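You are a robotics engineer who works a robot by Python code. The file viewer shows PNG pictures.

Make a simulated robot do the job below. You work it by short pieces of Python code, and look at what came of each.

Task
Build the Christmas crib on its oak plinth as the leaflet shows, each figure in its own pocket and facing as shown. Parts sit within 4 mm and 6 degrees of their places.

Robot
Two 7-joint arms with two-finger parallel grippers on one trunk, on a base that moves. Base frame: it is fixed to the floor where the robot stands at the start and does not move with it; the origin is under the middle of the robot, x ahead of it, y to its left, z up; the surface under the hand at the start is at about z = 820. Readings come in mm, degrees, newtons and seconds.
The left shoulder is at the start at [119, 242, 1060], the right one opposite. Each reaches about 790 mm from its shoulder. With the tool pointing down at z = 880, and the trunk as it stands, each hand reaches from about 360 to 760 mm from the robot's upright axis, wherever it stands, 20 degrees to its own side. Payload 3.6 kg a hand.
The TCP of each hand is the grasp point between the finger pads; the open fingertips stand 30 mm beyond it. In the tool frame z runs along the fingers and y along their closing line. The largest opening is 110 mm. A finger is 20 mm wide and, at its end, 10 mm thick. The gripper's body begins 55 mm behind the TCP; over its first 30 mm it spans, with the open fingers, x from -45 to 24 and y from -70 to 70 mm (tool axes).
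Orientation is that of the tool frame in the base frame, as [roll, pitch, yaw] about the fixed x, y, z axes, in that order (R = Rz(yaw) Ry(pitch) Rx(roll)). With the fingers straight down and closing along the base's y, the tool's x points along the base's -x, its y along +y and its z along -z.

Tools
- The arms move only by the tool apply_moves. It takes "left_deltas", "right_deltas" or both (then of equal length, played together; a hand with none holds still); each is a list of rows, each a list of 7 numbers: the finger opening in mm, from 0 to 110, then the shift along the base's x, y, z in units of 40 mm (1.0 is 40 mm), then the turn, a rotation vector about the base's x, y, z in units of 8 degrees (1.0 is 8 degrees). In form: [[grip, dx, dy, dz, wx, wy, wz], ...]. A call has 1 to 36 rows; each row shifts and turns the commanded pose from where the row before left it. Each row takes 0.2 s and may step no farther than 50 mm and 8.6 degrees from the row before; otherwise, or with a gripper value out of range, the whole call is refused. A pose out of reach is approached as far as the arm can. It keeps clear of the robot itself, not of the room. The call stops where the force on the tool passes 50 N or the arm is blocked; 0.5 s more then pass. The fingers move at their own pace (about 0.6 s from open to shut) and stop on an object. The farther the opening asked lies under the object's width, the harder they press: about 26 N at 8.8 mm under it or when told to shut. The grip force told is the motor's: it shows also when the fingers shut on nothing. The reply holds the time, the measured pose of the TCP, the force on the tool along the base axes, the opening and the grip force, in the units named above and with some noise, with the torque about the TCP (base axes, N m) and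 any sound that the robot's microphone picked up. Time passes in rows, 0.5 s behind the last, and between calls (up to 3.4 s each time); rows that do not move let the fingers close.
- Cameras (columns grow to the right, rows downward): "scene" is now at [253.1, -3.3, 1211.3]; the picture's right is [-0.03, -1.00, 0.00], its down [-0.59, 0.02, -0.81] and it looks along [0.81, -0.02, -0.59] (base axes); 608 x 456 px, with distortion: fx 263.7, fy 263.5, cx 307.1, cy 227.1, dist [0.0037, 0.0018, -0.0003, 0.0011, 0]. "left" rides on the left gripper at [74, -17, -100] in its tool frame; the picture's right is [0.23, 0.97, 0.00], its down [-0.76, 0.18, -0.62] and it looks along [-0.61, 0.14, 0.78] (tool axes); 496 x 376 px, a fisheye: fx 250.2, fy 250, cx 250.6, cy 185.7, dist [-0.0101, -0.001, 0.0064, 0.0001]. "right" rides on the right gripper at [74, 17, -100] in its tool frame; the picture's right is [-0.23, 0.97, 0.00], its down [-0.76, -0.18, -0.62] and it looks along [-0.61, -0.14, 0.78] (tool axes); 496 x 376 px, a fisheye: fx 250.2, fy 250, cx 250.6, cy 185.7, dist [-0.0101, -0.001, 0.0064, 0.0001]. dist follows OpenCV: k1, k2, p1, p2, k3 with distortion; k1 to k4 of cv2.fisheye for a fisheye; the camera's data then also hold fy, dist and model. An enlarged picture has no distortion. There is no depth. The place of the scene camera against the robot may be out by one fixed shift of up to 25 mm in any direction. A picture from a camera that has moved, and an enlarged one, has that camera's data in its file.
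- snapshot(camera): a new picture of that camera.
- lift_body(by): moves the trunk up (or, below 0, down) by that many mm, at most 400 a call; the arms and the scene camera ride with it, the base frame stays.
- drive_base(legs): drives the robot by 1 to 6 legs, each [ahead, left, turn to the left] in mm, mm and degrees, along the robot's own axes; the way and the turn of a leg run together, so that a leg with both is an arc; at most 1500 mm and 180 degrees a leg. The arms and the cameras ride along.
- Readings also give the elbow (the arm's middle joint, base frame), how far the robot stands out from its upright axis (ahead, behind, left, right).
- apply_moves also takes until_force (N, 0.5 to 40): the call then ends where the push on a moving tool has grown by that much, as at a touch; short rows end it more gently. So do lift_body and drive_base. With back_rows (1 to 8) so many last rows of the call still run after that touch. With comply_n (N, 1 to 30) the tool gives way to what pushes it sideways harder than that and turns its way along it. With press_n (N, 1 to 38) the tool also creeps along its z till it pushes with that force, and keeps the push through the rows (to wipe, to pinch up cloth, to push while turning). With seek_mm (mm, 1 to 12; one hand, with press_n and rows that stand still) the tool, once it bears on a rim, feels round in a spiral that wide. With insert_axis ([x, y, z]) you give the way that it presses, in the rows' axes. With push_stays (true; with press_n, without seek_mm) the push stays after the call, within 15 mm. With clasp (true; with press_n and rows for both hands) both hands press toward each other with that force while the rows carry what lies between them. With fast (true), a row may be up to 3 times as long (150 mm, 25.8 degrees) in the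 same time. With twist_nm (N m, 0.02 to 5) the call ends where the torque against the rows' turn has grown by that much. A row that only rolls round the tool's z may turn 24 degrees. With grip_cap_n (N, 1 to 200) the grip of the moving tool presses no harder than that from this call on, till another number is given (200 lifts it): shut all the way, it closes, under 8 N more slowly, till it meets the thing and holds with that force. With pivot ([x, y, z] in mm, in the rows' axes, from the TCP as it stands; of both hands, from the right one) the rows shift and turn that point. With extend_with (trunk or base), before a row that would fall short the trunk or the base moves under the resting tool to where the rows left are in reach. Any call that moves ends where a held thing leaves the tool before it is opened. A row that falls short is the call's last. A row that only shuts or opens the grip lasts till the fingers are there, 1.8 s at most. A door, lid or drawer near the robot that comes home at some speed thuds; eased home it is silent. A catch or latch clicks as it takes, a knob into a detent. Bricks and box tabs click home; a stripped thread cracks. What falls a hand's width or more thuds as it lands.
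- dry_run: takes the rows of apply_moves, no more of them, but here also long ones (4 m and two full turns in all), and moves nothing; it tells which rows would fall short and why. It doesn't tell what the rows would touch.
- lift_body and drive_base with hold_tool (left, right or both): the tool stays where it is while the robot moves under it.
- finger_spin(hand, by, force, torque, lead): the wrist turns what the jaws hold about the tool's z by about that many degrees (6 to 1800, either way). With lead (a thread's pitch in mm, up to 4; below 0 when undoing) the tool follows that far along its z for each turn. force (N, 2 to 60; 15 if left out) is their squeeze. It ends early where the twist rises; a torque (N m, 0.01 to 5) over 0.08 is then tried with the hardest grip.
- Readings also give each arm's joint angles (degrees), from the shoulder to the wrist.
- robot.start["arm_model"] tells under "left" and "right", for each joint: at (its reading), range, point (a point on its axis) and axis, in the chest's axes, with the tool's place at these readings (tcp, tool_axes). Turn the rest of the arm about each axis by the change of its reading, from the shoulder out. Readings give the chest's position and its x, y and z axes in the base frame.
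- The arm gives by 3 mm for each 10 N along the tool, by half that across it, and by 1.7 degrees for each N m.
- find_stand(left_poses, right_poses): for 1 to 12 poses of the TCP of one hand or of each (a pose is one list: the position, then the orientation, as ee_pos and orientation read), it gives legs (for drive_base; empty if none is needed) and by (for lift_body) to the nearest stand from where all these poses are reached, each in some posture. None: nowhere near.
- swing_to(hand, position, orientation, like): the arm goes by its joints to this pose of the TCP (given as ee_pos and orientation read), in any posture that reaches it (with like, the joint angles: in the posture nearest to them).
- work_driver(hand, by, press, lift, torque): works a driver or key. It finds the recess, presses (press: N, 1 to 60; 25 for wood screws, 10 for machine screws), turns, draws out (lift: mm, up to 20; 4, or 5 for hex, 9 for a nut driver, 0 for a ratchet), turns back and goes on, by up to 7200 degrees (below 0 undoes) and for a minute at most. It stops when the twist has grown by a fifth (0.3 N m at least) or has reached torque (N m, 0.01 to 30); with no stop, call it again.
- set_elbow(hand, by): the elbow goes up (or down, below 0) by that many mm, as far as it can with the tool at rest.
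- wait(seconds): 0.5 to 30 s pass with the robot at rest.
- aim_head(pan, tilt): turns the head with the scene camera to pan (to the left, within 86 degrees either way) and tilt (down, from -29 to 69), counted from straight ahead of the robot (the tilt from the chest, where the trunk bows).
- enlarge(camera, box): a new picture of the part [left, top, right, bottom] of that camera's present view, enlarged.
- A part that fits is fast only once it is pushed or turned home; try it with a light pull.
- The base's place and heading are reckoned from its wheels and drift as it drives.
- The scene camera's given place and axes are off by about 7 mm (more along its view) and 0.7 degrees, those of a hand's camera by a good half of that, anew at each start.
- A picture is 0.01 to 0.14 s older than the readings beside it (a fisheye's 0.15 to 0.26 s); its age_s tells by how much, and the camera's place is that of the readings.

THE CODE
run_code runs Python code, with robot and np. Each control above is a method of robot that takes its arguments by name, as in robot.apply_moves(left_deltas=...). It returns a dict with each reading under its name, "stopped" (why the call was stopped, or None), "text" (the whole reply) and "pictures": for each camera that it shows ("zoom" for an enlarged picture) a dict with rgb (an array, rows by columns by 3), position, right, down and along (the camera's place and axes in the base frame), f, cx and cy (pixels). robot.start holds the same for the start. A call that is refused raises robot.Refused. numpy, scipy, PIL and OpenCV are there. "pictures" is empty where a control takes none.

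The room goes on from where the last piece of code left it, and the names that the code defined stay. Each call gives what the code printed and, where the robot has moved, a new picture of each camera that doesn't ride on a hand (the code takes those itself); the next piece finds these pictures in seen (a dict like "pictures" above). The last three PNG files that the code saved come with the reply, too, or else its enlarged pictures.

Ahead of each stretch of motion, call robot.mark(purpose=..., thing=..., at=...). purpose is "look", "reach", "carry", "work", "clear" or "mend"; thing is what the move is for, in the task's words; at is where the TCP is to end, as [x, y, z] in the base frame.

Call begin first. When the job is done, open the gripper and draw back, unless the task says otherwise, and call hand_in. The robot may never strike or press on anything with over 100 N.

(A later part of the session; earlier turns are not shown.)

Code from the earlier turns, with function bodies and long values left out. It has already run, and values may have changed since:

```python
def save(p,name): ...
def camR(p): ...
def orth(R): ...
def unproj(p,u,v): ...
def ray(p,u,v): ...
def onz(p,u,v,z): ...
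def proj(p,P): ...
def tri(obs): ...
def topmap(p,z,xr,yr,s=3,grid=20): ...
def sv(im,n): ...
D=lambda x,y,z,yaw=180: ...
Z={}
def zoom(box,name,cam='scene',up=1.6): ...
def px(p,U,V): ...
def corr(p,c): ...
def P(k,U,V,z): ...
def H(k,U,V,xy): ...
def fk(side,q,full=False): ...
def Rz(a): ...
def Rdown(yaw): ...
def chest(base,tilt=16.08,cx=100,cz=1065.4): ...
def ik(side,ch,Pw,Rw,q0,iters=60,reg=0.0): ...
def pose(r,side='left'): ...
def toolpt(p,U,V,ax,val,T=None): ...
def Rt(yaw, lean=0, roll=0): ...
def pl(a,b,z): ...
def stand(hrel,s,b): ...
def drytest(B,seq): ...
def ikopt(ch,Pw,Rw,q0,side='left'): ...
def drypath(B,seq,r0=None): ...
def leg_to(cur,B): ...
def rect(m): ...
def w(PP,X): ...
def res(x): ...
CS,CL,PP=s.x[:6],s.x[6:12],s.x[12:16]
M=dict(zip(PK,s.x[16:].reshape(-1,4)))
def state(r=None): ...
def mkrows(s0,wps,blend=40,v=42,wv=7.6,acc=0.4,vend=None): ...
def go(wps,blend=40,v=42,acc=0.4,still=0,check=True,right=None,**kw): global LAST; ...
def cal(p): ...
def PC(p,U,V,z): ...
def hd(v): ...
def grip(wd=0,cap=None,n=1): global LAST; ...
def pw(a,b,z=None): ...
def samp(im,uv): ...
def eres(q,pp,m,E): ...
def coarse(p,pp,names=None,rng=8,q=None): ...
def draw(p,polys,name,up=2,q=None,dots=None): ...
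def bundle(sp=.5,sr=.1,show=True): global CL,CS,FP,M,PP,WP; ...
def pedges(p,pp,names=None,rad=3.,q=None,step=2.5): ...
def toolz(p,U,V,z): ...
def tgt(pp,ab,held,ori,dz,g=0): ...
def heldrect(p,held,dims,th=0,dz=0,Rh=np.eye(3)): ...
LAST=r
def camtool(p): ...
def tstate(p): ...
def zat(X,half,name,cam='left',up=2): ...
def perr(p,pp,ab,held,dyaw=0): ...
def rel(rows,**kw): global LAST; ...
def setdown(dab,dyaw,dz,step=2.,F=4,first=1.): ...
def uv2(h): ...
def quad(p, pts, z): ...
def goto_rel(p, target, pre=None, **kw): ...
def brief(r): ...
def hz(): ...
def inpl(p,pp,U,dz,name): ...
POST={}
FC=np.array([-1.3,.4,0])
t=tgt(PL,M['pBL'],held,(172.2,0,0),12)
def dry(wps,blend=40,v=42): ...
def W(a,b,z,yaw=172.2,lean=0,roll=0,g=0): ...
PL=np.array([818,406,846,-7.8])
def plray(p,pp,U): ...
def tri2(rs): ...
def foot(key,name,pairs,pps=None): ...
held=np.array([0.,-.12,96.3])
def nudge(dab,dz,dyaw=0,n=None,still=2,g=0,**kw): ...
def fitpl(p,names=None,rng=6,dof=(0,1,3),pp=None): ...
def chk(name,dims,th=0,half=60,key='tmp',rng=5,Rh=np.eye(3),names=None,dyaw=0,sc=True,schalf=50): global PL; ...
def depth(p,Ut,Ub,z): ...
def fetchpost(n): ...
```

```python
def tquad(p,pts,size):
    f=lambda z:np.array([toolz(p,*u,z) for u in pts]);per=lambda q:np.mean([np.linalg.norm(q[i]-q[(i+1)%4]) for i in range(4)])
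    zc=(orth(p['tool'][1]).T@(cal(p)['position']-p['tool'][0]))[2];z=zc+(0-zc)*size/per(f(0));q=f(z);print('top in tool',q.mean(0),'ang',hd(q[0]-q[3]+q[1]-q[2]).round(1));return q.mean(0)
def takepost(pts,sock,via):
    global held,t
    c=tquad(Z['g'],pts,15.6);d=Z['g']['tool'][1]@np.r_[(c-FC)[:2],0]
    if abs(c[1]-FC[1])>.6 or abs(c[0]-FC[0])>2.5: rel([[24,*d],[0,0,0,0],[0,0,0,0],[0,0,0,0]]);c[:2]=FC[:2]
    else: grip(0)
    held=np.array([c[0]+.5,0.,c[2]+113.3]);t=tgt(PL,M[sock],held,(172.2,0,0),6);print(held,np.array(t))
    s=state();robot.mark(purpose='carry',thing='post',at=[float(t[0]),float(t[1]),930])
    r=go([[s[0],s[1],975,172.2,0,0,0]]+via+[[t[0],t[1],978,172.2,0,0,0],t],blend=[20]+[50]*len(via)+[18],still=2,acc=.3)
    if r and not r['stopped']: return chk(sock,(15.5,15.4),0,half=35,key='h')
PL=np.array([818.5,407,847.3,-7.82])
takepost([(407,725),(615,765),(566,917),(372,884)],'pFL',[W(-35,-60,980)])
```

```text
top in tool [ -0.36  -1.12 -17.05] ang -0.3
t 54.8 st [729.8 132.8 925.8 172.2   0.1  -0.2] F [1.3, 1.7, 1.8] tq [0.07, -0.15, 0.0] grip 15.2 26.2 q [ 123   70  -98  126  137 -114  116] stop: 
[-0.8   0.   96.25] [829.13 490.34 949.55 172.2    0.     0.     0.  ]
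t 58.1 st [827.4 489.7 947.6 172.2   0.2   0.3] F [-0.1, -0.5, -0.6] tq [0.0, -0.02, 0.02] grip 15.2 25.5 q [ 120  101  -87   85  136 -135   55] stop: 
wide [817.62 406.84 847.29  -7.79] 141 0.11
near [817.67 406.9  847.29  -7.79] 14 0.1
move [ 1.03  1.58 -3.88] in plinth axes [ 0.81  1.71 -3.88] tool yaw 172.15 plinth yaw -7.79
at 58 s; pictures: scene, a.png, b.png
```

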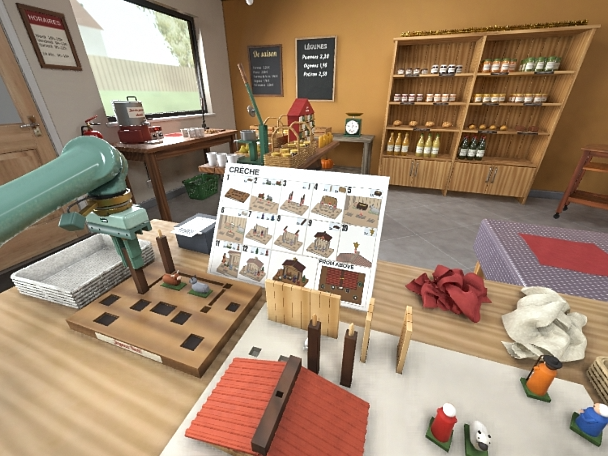

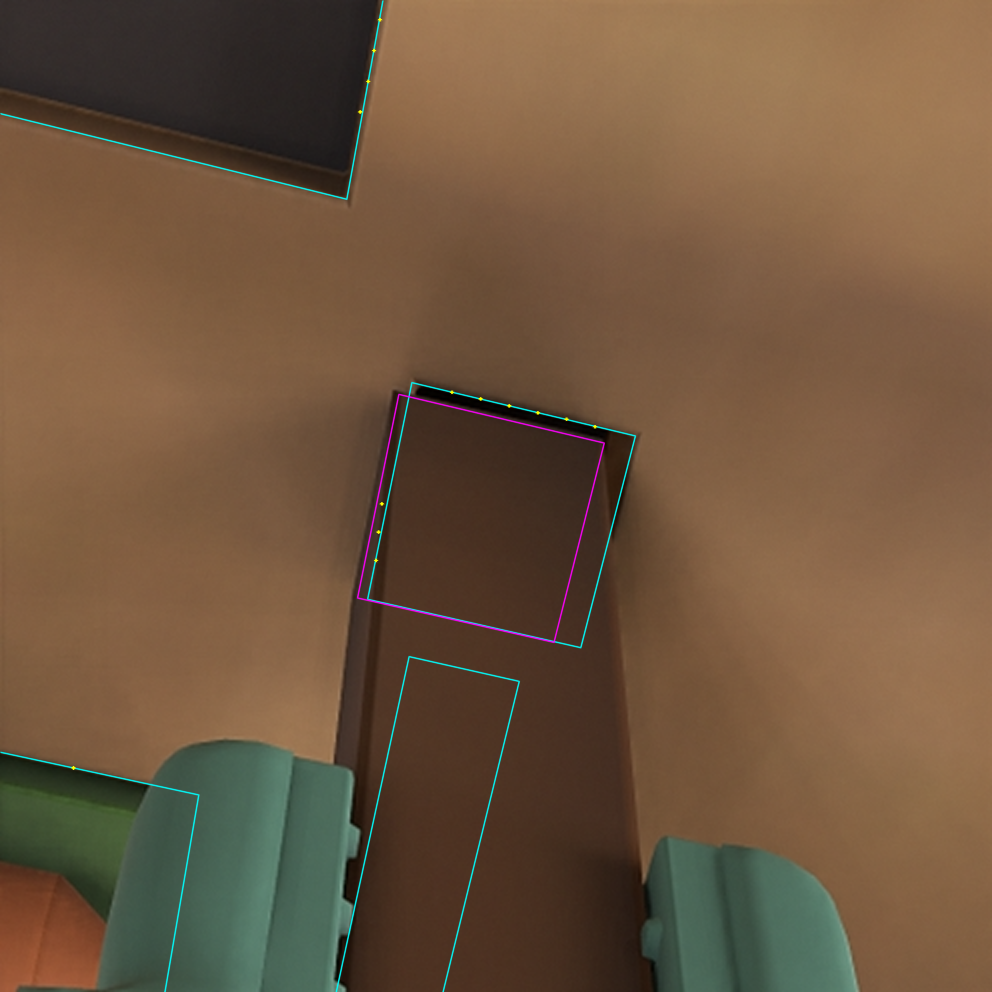

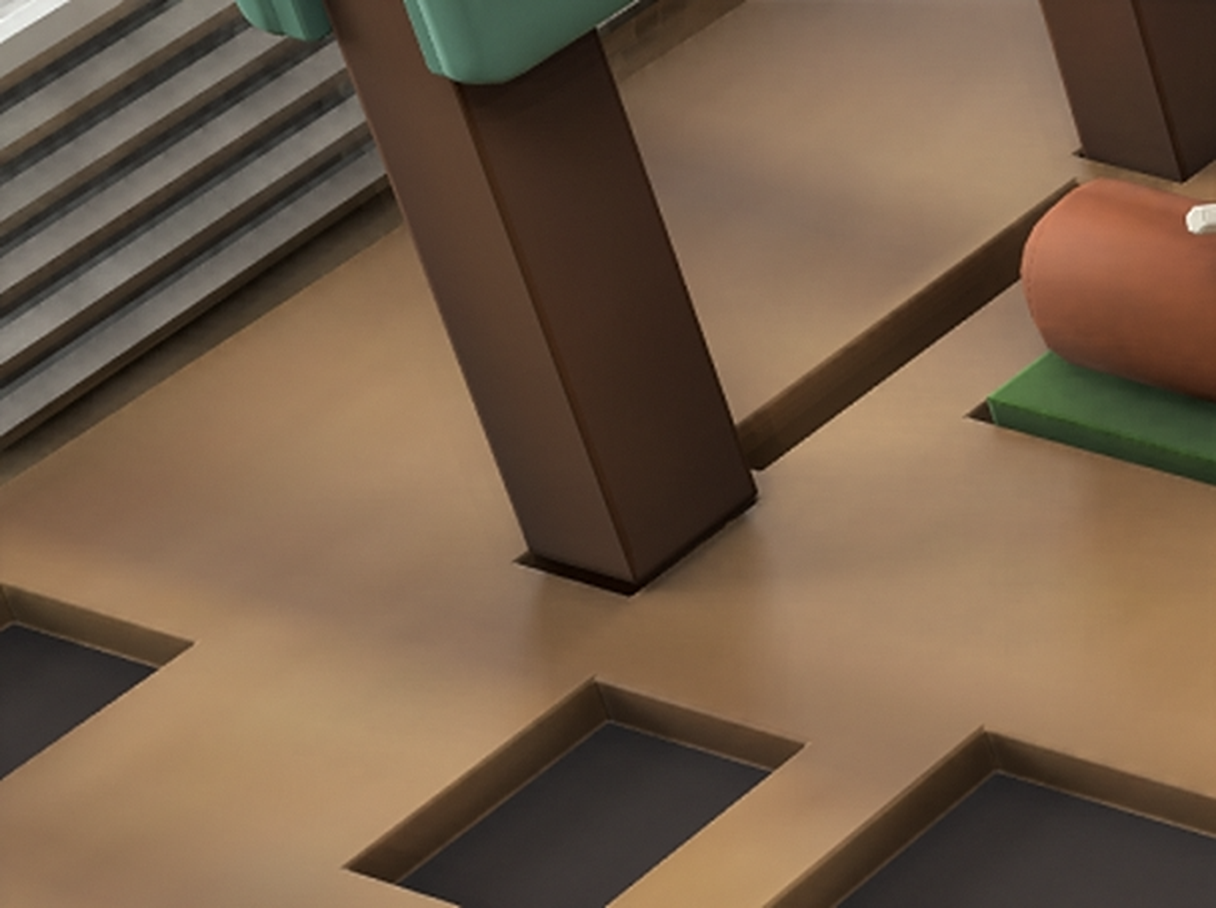

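```python
def scenepl():
    p=zat(w(PP,[0,0,0]),150,None,'scene');pp,E,e=fitpl(p,rng=5,dof=(0,1,2,3),pp=np.array([813.9,402.45,847.66,-7.82]));print('scene wide',pp,len(E),round(e,2));return pp
def foot(key,name,pairs):
    global PS
    pps=PS=fitpl(Z[key+'s'],rng=0,dof=(0,1),pp=scenepl())[0]
    print('scene near',pps);out=[];ab=M[name] if isinstance(name,str) else name
    for Uh,Us in pairs:
        X,e=tri2([plray(Z[key],PL,Uh),plray(Z[key+'s'],pps,Us)]);T,R=Z[key]['tool'];print(X-[ab[0],ab[1],0],round(e,2),'tool',R.T@(w(PL,X)-T));out.append(X-[ab[0],ab[1],0])
    return np.array(out)
f=foot('h','pFL',[((397,394),(637,585)),((604,443),(529,548))]);print(LAST['chest position'],LAST['robot x, y, heading'])
```

```text
scene wide [813.84 402.75 847.75  -7.9 ] 371 0.17
scene near [813.79 402.65 847.75  -7.9 ]
[-7.86 -9.41  1.53] 0.07 tool [ 6.25 -7.7  98.62]
[-7.9   6.16  2.14] 0.11 tool [ 6.3   7.87 97.92]
[292.7, 32.4, 1069.8] [206.1, 78.5, -29.0]
at 58 s; pictures: 404_zoom.png
```

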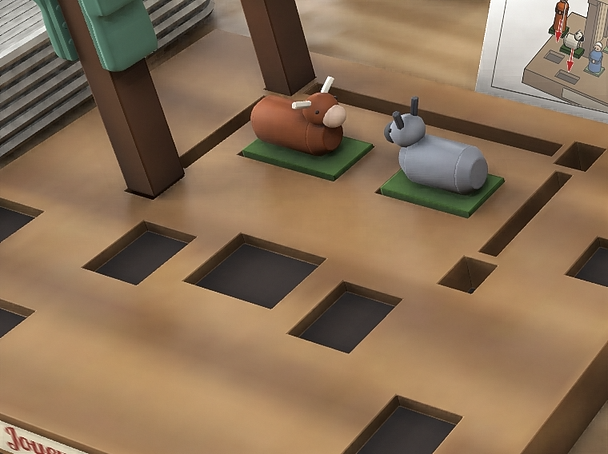

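```python
held=np.array([-1.5,.08,98.3])
def insert(dab,dyaw,dz,F=8,first=0.,step=2.5):
    z0=(state()[2]+hz()[2])/2;r=setdown(dab,dyaw,dz,step=step,F=F,first=first);print('sank',round(z0-(state()[2]+hz()[2])/2,1));return r
insert((.1,1.6),0,23,first=-.3)
d=chk('pFL',(15.5,15.4),0,half=40,key='tmp')
```

```text
t 61.3 st [829.6 490.6 929.4 172.3   0.3  -0.2] F [-1.2, 0.5, 2.5] tq [0.07, 0.09, 0.0] grip 15.2 25.3 q [ 120  102  -90   86  132 -129   51] stop: stopped in row 12 (left hand): the force on the tool changed by as much as was asked; the commanded pose now l
sank 17.7
wide [817.64 406.15 848.03  -7.86] 140 0.12
near [817.63 406.24 848.03  -7.86] 24 0.23
move [-0.7   0.26 16.17] in plinth axes [-0.73  0.17 16.17] tool yaw 172.08 plinth yaw -7.86
at 61 s; pictures: scene, a.png, b.png
```

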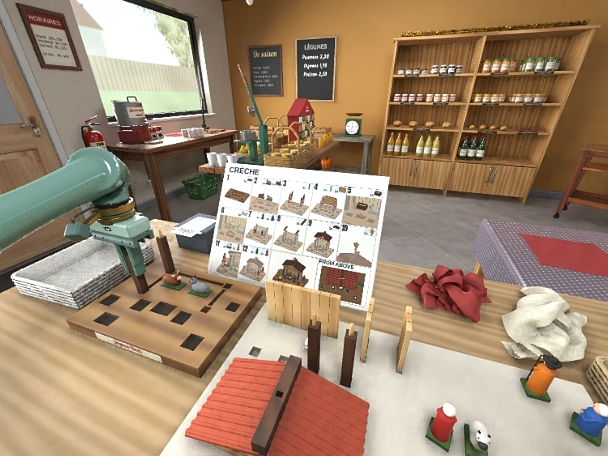

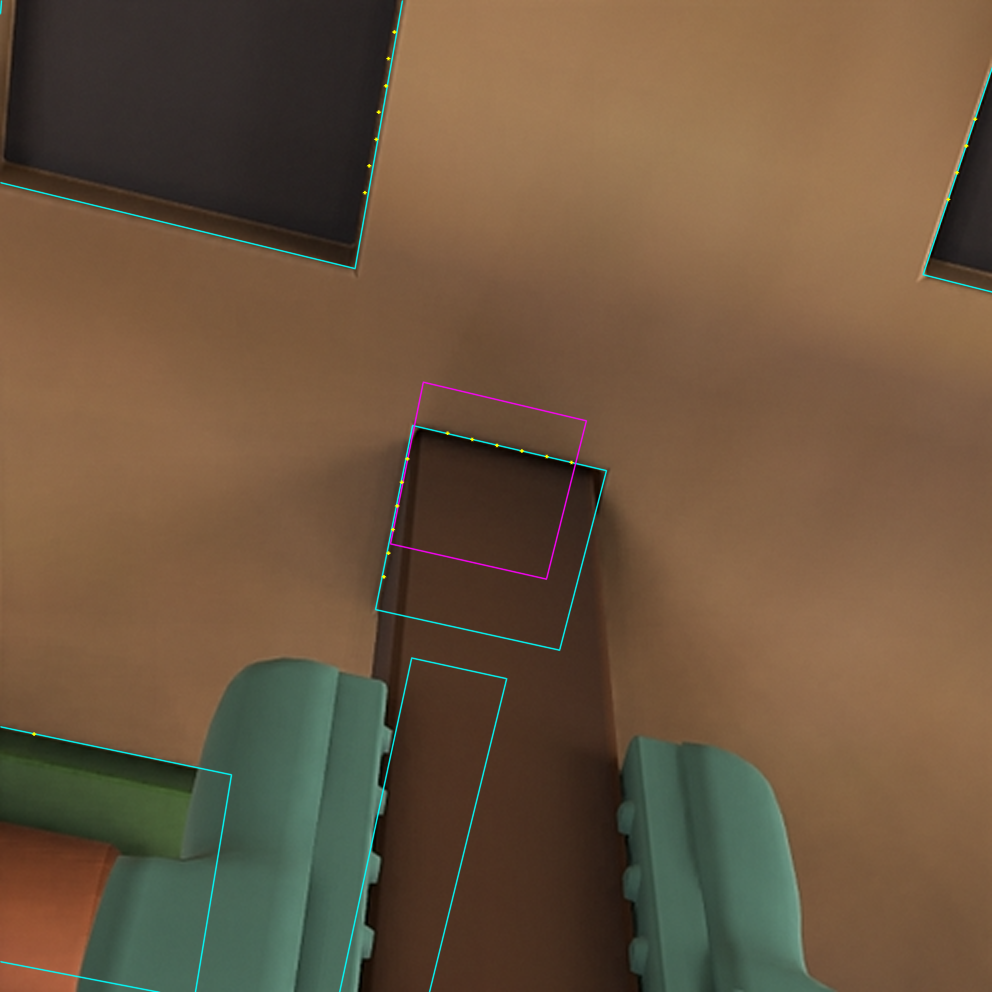

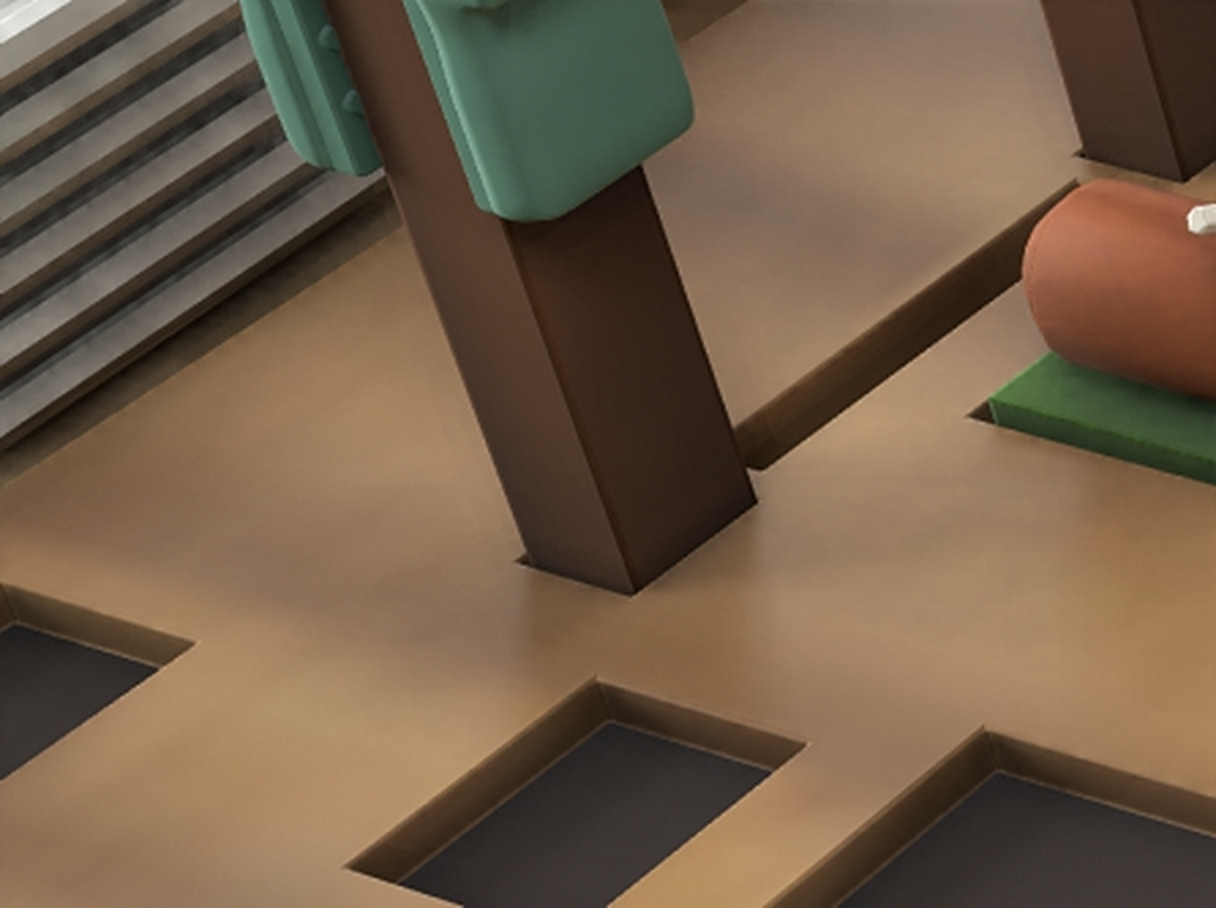

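```python
POST['p3'][0][1]-=1.;POST['p4'][0][1]-=1.
fetchpost('p3')
```

```text
t 62.0 st [829.8 490.9 929.1 172.2   0.3   0.3] F [-0.2, -0.1, 0.0] tq [0.01, 0.01, -0.04] grip 32.2 0.1 q [ 120  102  -90   85  133 -129   51] stop: 
t 66.7 st [720.8  77.4 924.5 172.3  -0.1   0. ] F [0.1, 0.0, 0.7] tq [-0.02, -0.02, 0.0] grip 33.3 0.1 q [ 100   58  -74  123  139 -127  131] stop: 
[721.17  77.96 924.06 172.12  -0.05  -0.09]
at 67 s; pictures: scene, a.png
```

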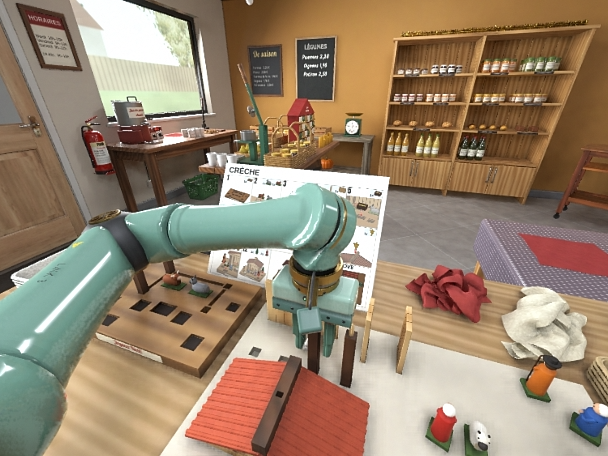

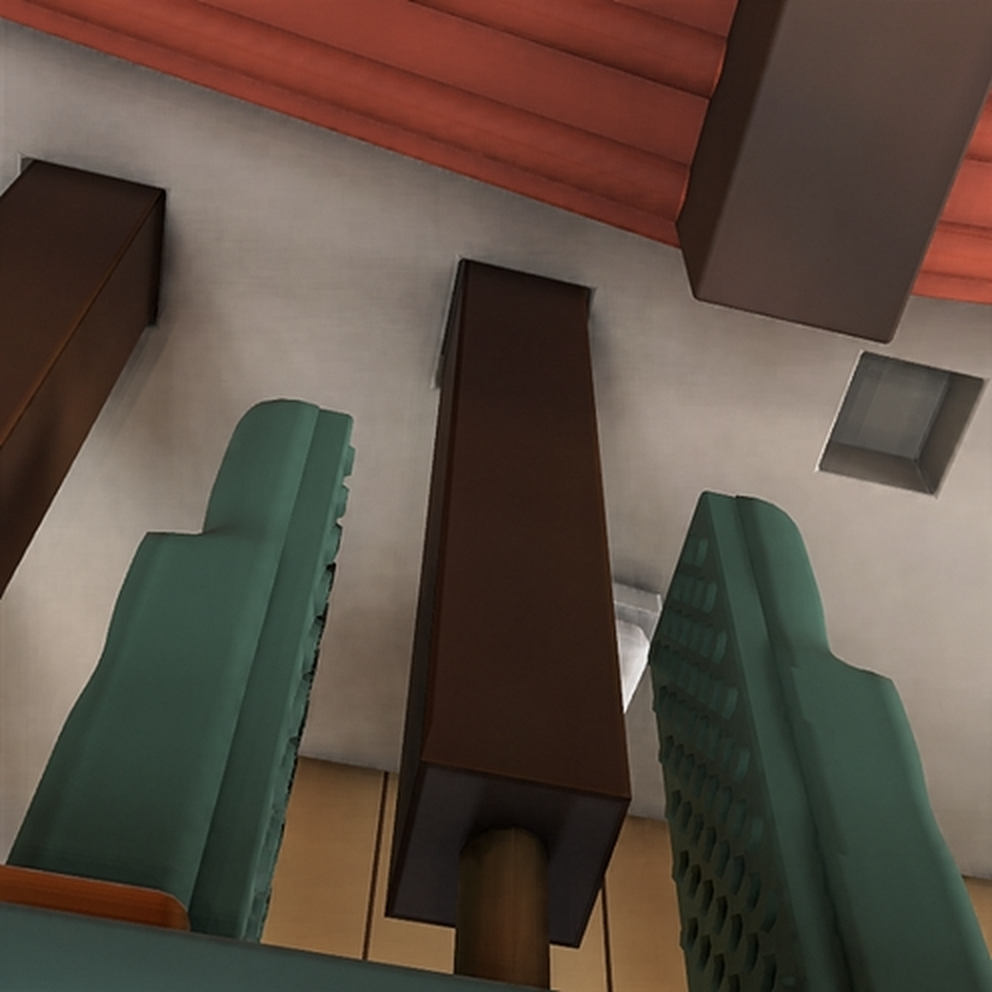

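```python
def takepost(pts,sock,via):
    global held,t
    c=tquad(Z['g'],pts,15.75);d=Z['g']['tool'][1]@np.r_[(c-FC)[:2],0]
    if abs(c[1]-FC[1])>.8 or abs(c[0]-FC[0])>2.5: rel([[24,*d],[0,0,0,0],[0,0,0,0],[0,0,0,0]]);c[:2]=FC[:2]
    else: grip(0)
    held=np.array([c[0]+.3,0.,c[2]+114]);t=tgt(PL,M[sock],held,(172.2,0,0),8);print(held,np.array(t))
    s=state();robot.mark(purpose='carry',thing='post',at=[float(t[0]),float(t[1]),930])
    r=go([[s[0],s[1],975,172.2,0,0,0]]+via+[[t[0],t[1],978,172.2,0,0,0],t],blend=[20]+[50]*len(via)+[18],still=2,acc=.3)
    if r and not r['stopped']: return chk(sock,(15.5,15.4),0,half=35,key='h')
PL=np.array([818.3,406.5,847.3,-7.82])
takepost([(420,763),(631,798),(581,947),(385,915)],'pBR',[W(-35,-150,980)])
```

```text
top in tool [ -3.2    0.63 -17.93] ang -0.4
t 67.6 st [721.9  79.1 925.1 172.3  -0.1   0. ] F [-0.1, -0.1, -0.1] tq [0.02, 0.02, 0.04] grip 15.5 26.3 q [ 100   58  -74  123  139 -127  131] stop: 
[-2.9   0.   96.07] [882.   312.95 951.37 172.2    0.     0.     0.  ]
t 70.4 st [881.  312.8 952.9 172.3  -0.1   0. ] F [0.0, -0.6, -0.1] tq [-0.05, 0.03, 0.01] grip 15.5 26.3 q [ 100   80  -69   89  138 -133   79] stop: 
wide [817.85 406.09 846.11  -7.86] 134 0.11
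near [818.34 406.27 846.11  -7.86] 26 0.21
move [ 1.76 -1.29 -8.55] in plinth axes [ 1.92 -1.04 -8.55] tool yaw 172.15 plinth yaw -7.86
at 70 s; pictures: scene, a.png, b.png
```

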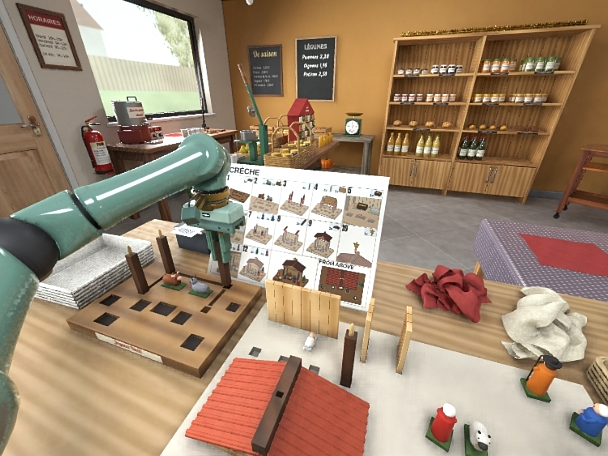

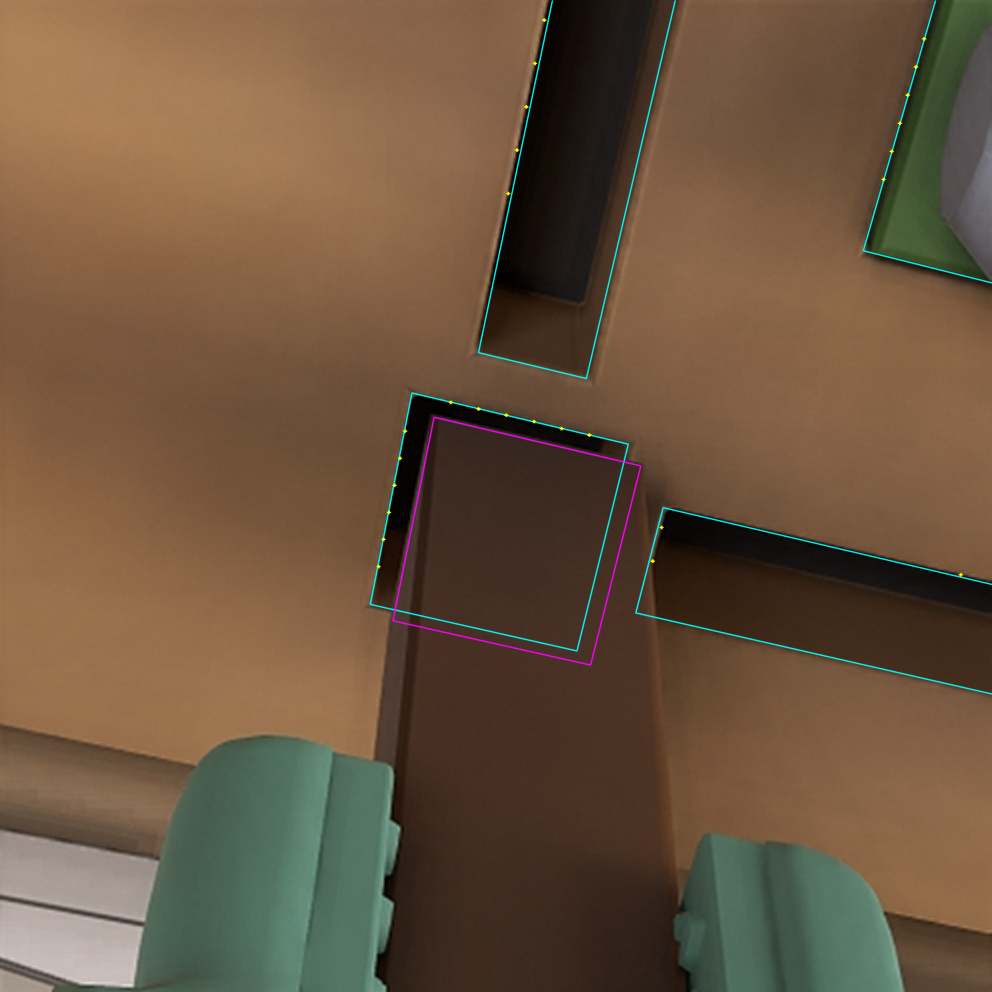

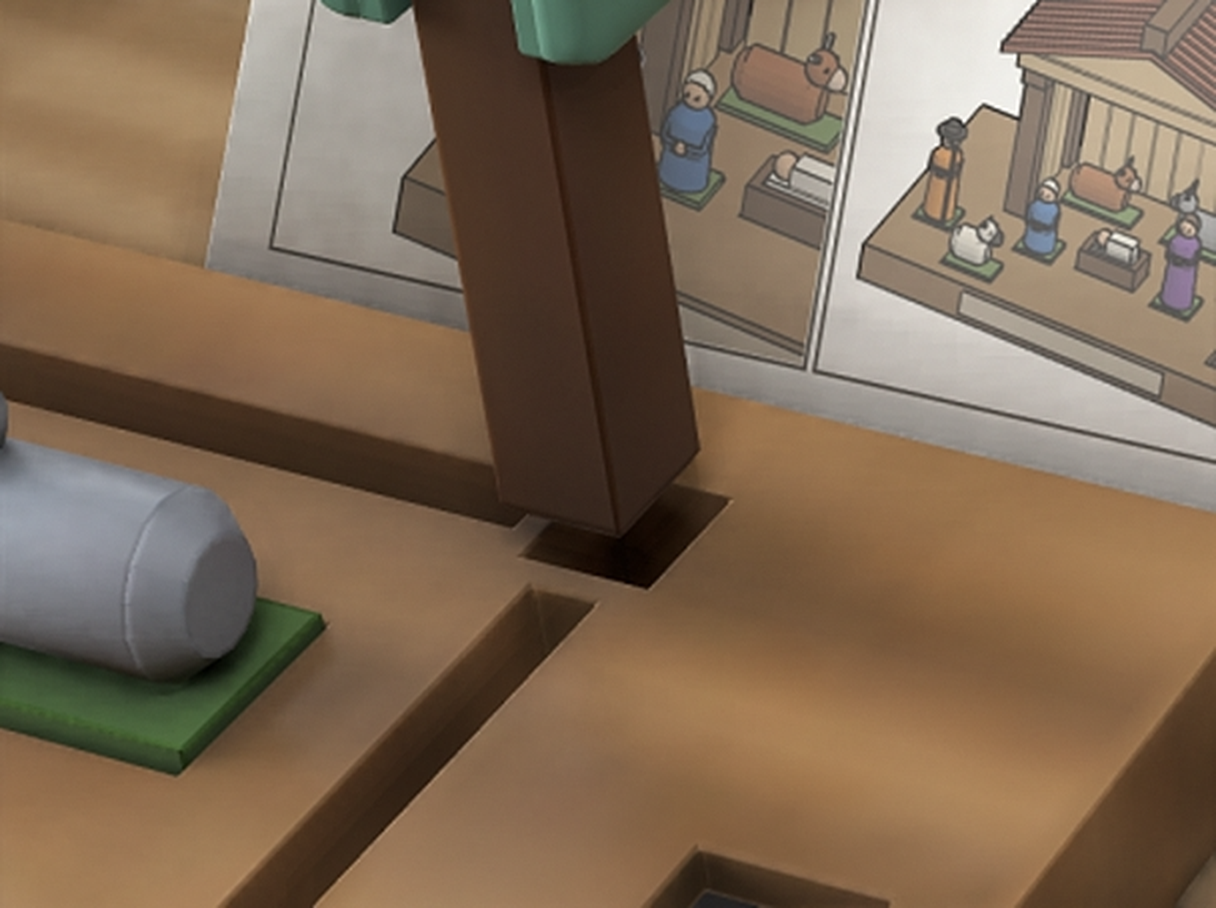

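```python
for n in ('pFL','pFR','pBL','pBR'): M[n][2:]=16.95
M['wR'][2:]=M['wL'][2:]=(54.4,8.9);M['wB'][2:]=(8.9,143.8)
def refit(key):
    global PL
    pp=fitpl(Z[key+'w'],rng=0,dof=(0,1,2,3),pp=PL)[0];PL=fitpl(Z[key],rng=0,dof=(0,1),pp=pp)[0]
def postin(sock,pairs):
    global held
    refit('h');f=foot('h',sock,pairs);c=f.mean(0)+[7.75,0,0];print('foot centre',c)
    T,R=Z['h']['tool'];held=R.T@(w(PL,c+[*M[sock][:2],0])-T)
    if np.abs(c[:2]).max()>4: return
    insert(-c[:2],0,c[2]+21,first=max(0,c[2]-5));return chk(sock,(15.5,15.4),0,half=40,key='tmp',schalf=90)
postin('pBR',[((430,417),(618,533)),((641,466),(499,499))])
```

```text
scene wide [813.84 402.84 847.75  -7.89] 363 0.14
scene near [813.87 402.61 847.75  -7.89]
[-9.83 -7.04  8.85] 0.01 tool [ 4.88 -7.97 95.72]
[-10.02   8.52   9.54] 0.1 tool [ 5.07  7.58 95.04]
foot centre [-2.18  0.74  9.2 ]
t 73.6 st [881.1 311.3 928.5 172.2   0.3  -0.3] F [-0.6, -0.2, 3.4] tq [0.03, 0.05, 0.02] grip 15.5 26.0 q [  96   80  -69   90  133 -126   75] stop: stopped in row 13 (left hand): the force on the tool changed by as much as was asked; the commanded pose now l
sank 24.5
wide [817.06 405.19 845.56  -7.89] 141 0.33
near [817.76 405.25 845.56  -7.89] 27 0.17
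move [ 0.22  0.54 14.69] in plinth axes [ 0.14  0.57 14.69] tool yaw 172.17 plinth yaw -7.89
at 74 s; pictures: scene, a.png, b.png
```

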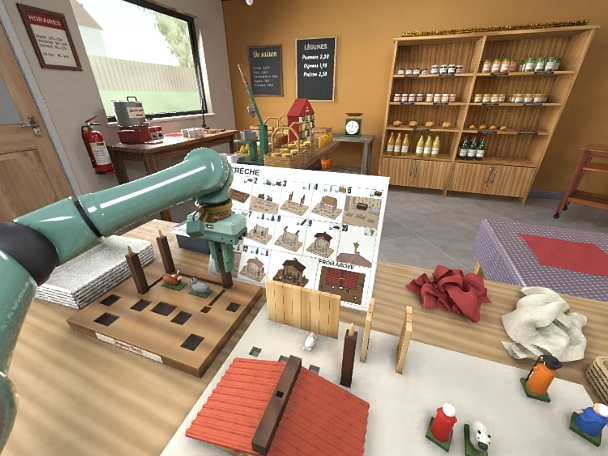

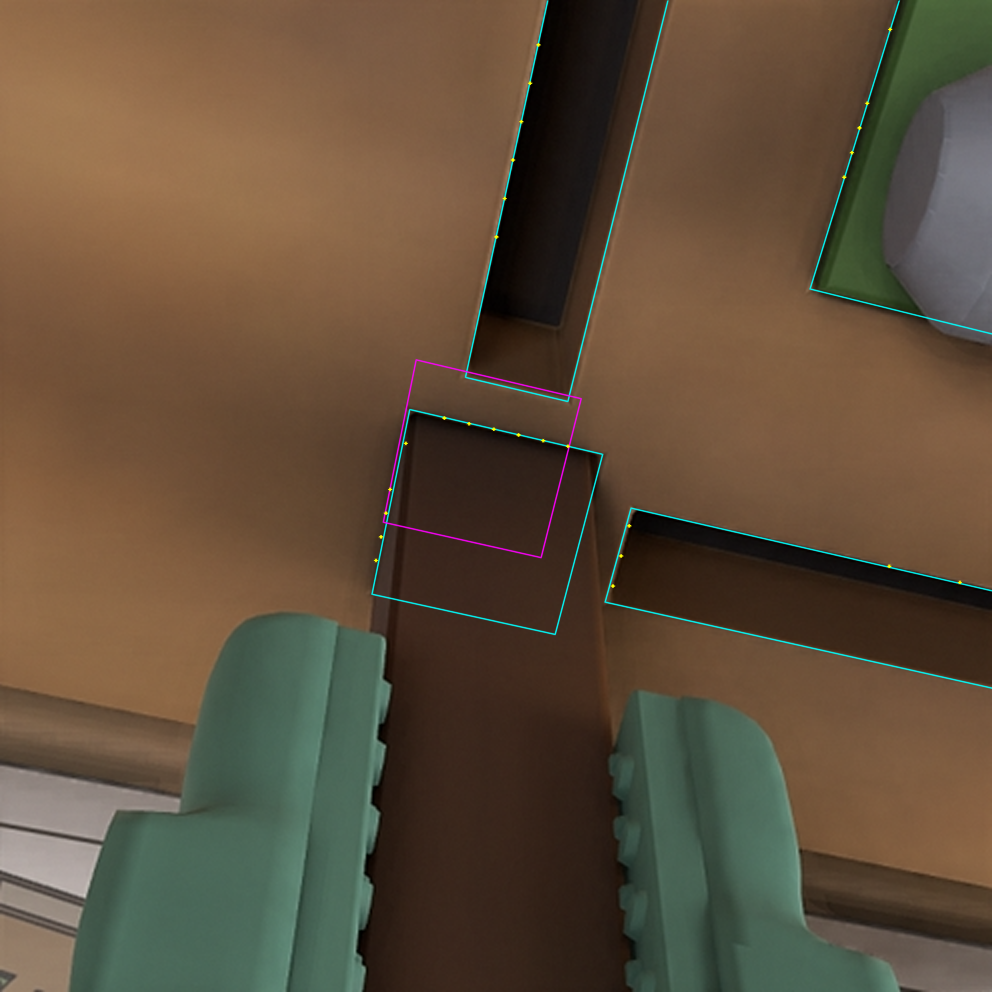

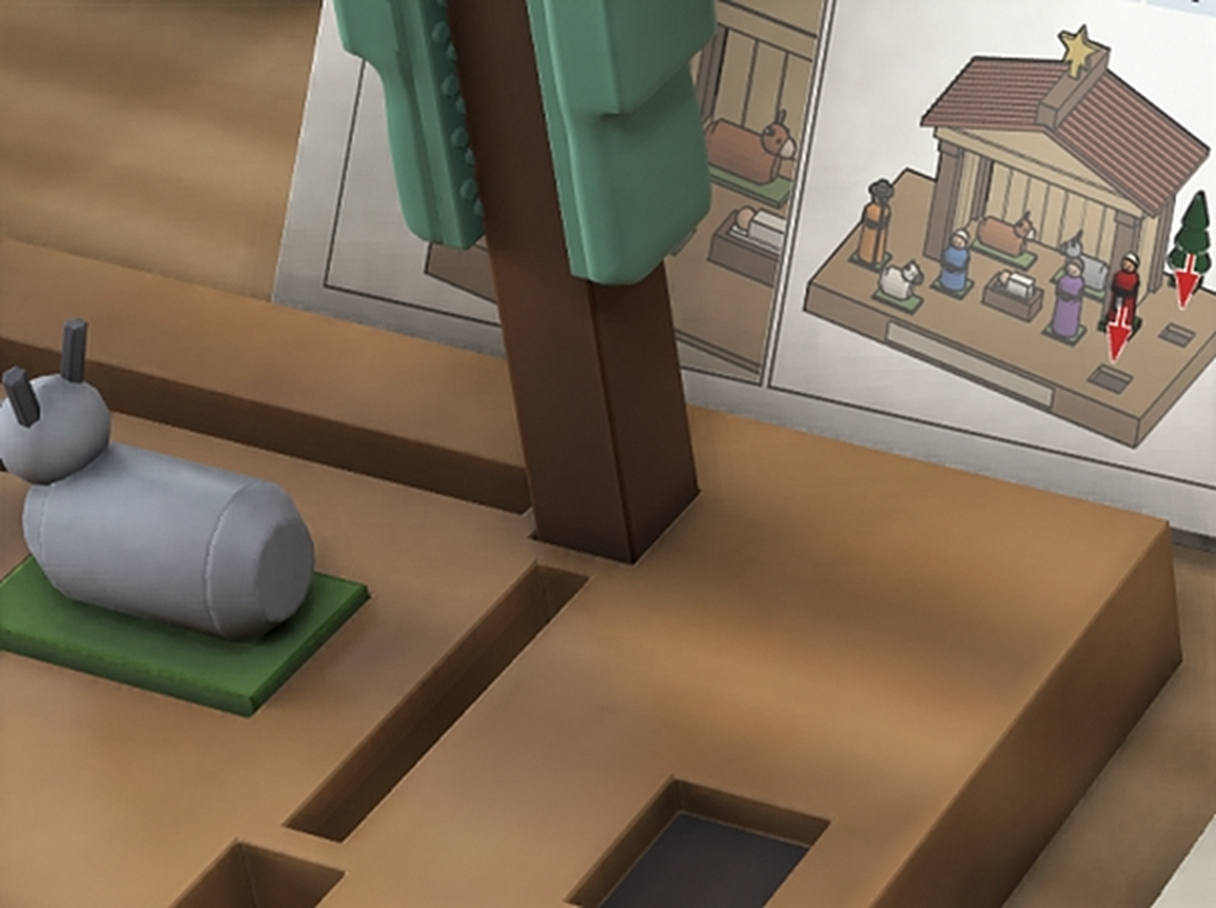

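```python
POST['p4'][0][0]+=1.
fetchpost('p4')
```

```text
t 74.3 st [881.  311.7 928.  172.2   0.2  -0.3] F [0.5, -0.4, 0.2] tq [-0.03, -0.04, -0.03] grip 32.2 0.0 q [  96   80  -69   90  133 -126   75] stop: 
t 77.8 st [716.6  22.2 924.9 171.9  -0.1   0.4] F [0.8, 0.5, -0.1] tq [0.0, -0.03, -0.02] grip 33.2 0.1 q [ 109   48  -85  116  135 -118  129] stop: 
[717.67  20.99 924.3  171.96  -0.21   0.43]
at 78 s; pictures: scene, a.png
```

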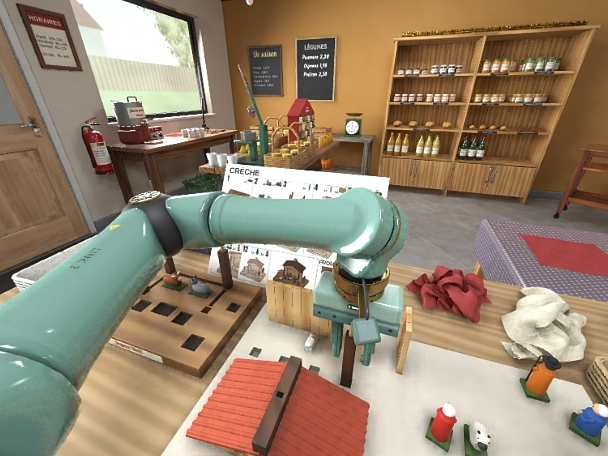

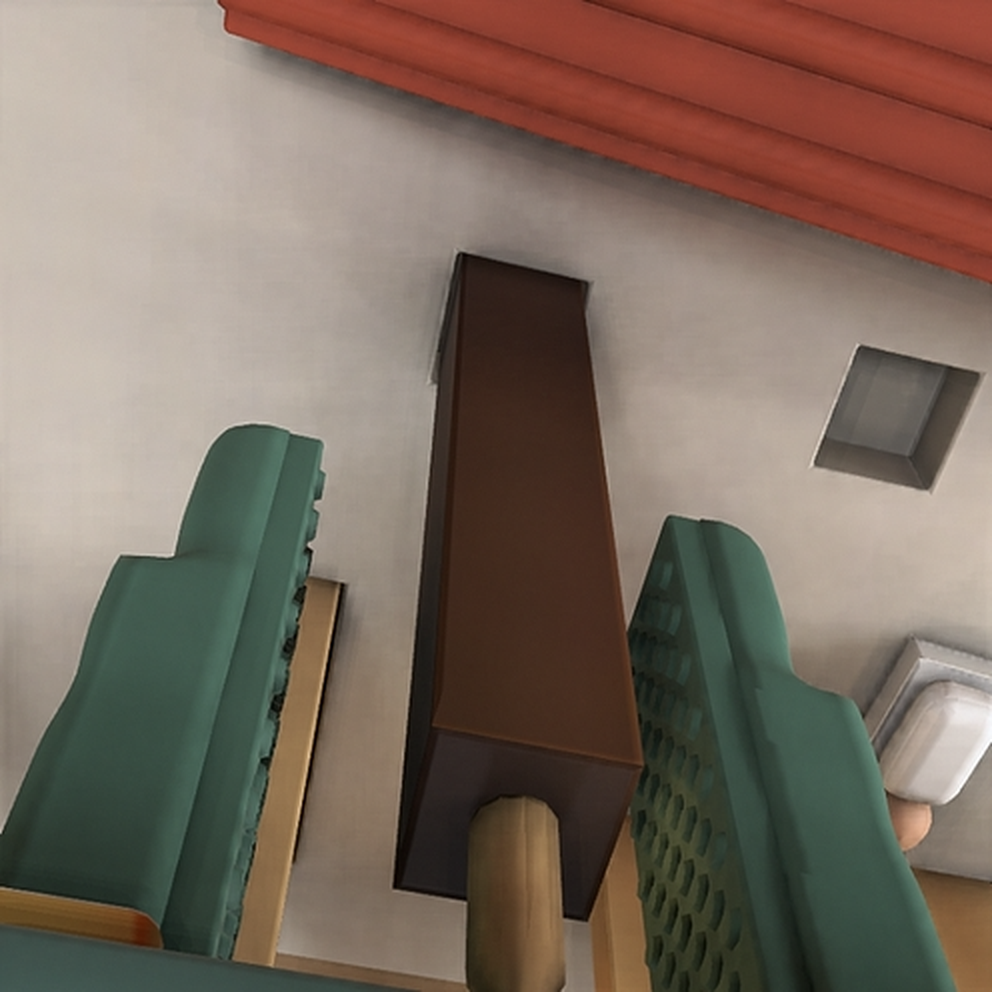

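```python
PL=np.array([818.3,405.8,846.5,-7.85])
takepost([(432,727),(643,766),(587,920),(393,887)],'pFR',[W(-35,-200,980)])
```

```text
top in tool [  1.94   2.71 -17.43] ang -0.2
t 78.9 st [714.7  24.4 924.4 172.    0.    0.3] F [1.8, -0.4, 0.9] tq [0.03, -0.15, 0.01] grip 15.2 25.9 q [ 109   49  -85  118  135 -117  130] stop: 
[-1.    0.   96.57] [805.84 322.71 951.07 172.2    0.     0.     0.  ]
t 81.8 st [806.1 322.9 950.9 172.3  -0.2   0. ] F [-0.7, -0.3, -0.1] tq [-0.04, 0.03, 0.0] grip 15.2 26.4 q [ 116   92  -84  108  143 -132   86] stop: 
wide [817.8  405.27 845.99  -7.82] 146 0.13
near [818.16 405.34 845.99  -7.82] 24 0.18
move [-0.95 -0.42 -7.02] in plinth axes [-0.89 -0.54 -7.02] tool yaw 172.34 plinth yaw -7.82
at 82 s; pictures: scene, a.png, b.png
```

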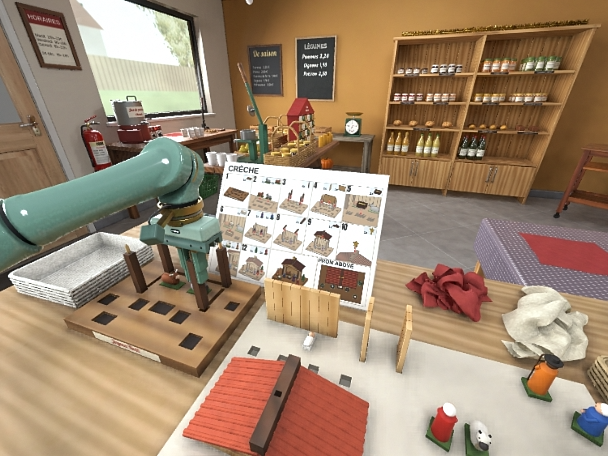

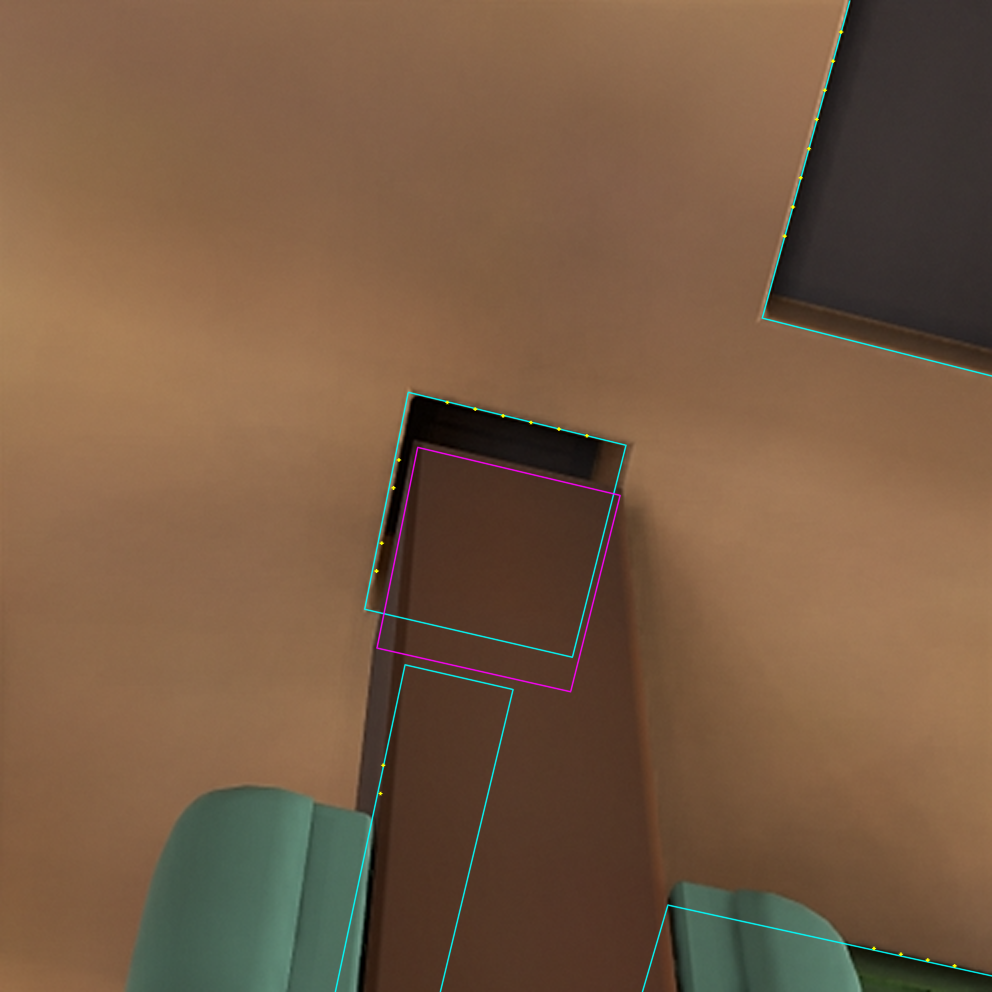

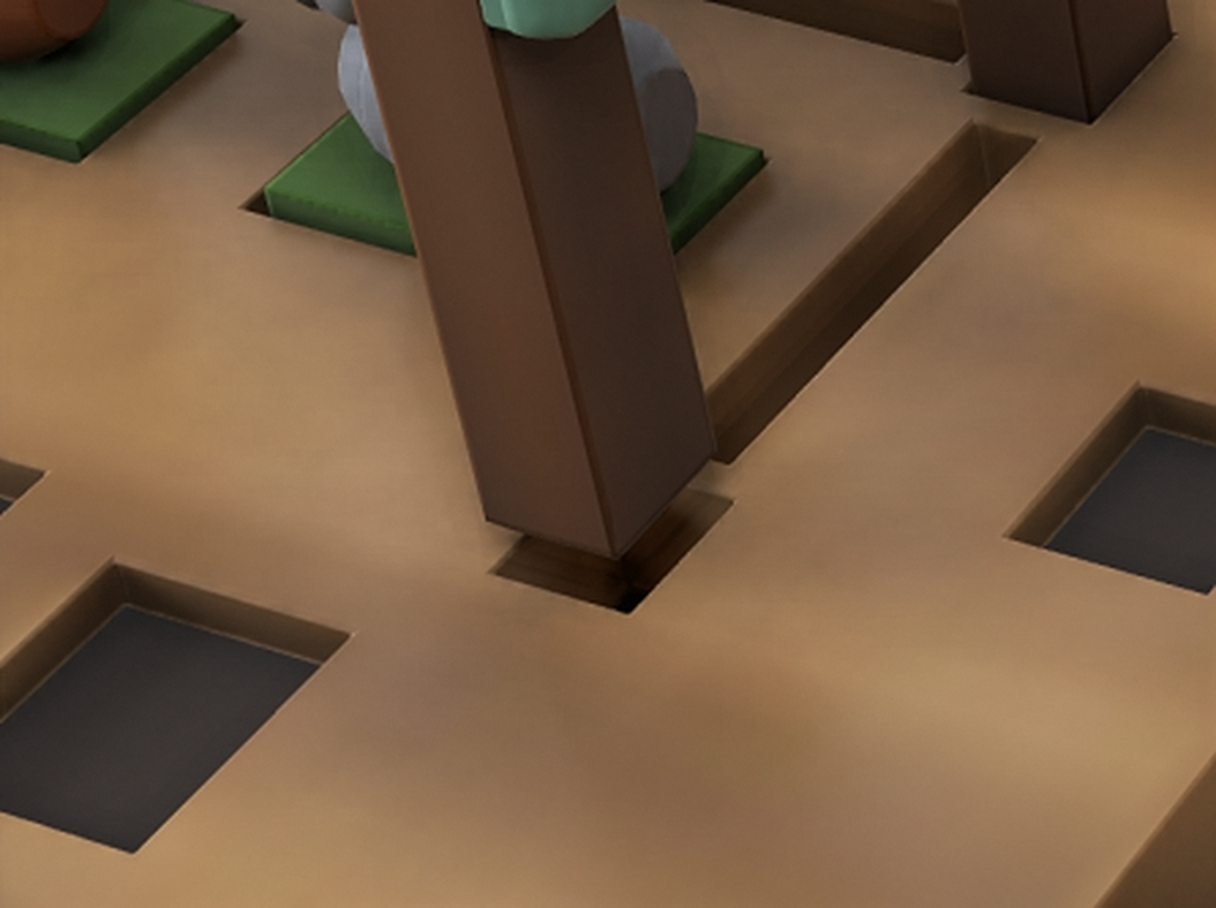

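```python
postin('pFR',[((414,440),(612,556)),((622,488),(484,519))])
Z['w0']=zat([790,60,880],150,'a.png','scene')
```

```text
scene wide [813.91 402.8  847.7   -7.9 ] 336 0.15
scene near [813.82 402.48 847.7   -7.9 ]
[-7.58 -7.35  7.13] 0.32 tool [ 7.49 -7.87 96.51]
[-7.51  8.39  6.8 ] 0.2 tool [ 7.37  7.87 96.82]
foot centre [0.21 0.52 6.96]
t 85.0 st [805.  323.1 928.1 172.4  -0.2  -0.2] F [0.6, 1.2, 2.9] tq [0.11, -0.02, -0.03] grip 15.2 25.9 q [ 113   93  -86  110  137 -126   82] stop: stopped in row 13 (left hand): the force on the tool changed by as much as was asked; the commanded pose now l
sank 22.5
wide [816.   406.84 846.79  -7.71] 144 0.12
near [816.2  406.95 846.79  -7.71] 39 0.09
move [ 0.36  0.01 16.07] in plinth axes [ 0.36  0.06 16.07] tool yaw 172.41 plinth yaw -7.71
at 85 s; pictures: scene, b.png, a.png
```

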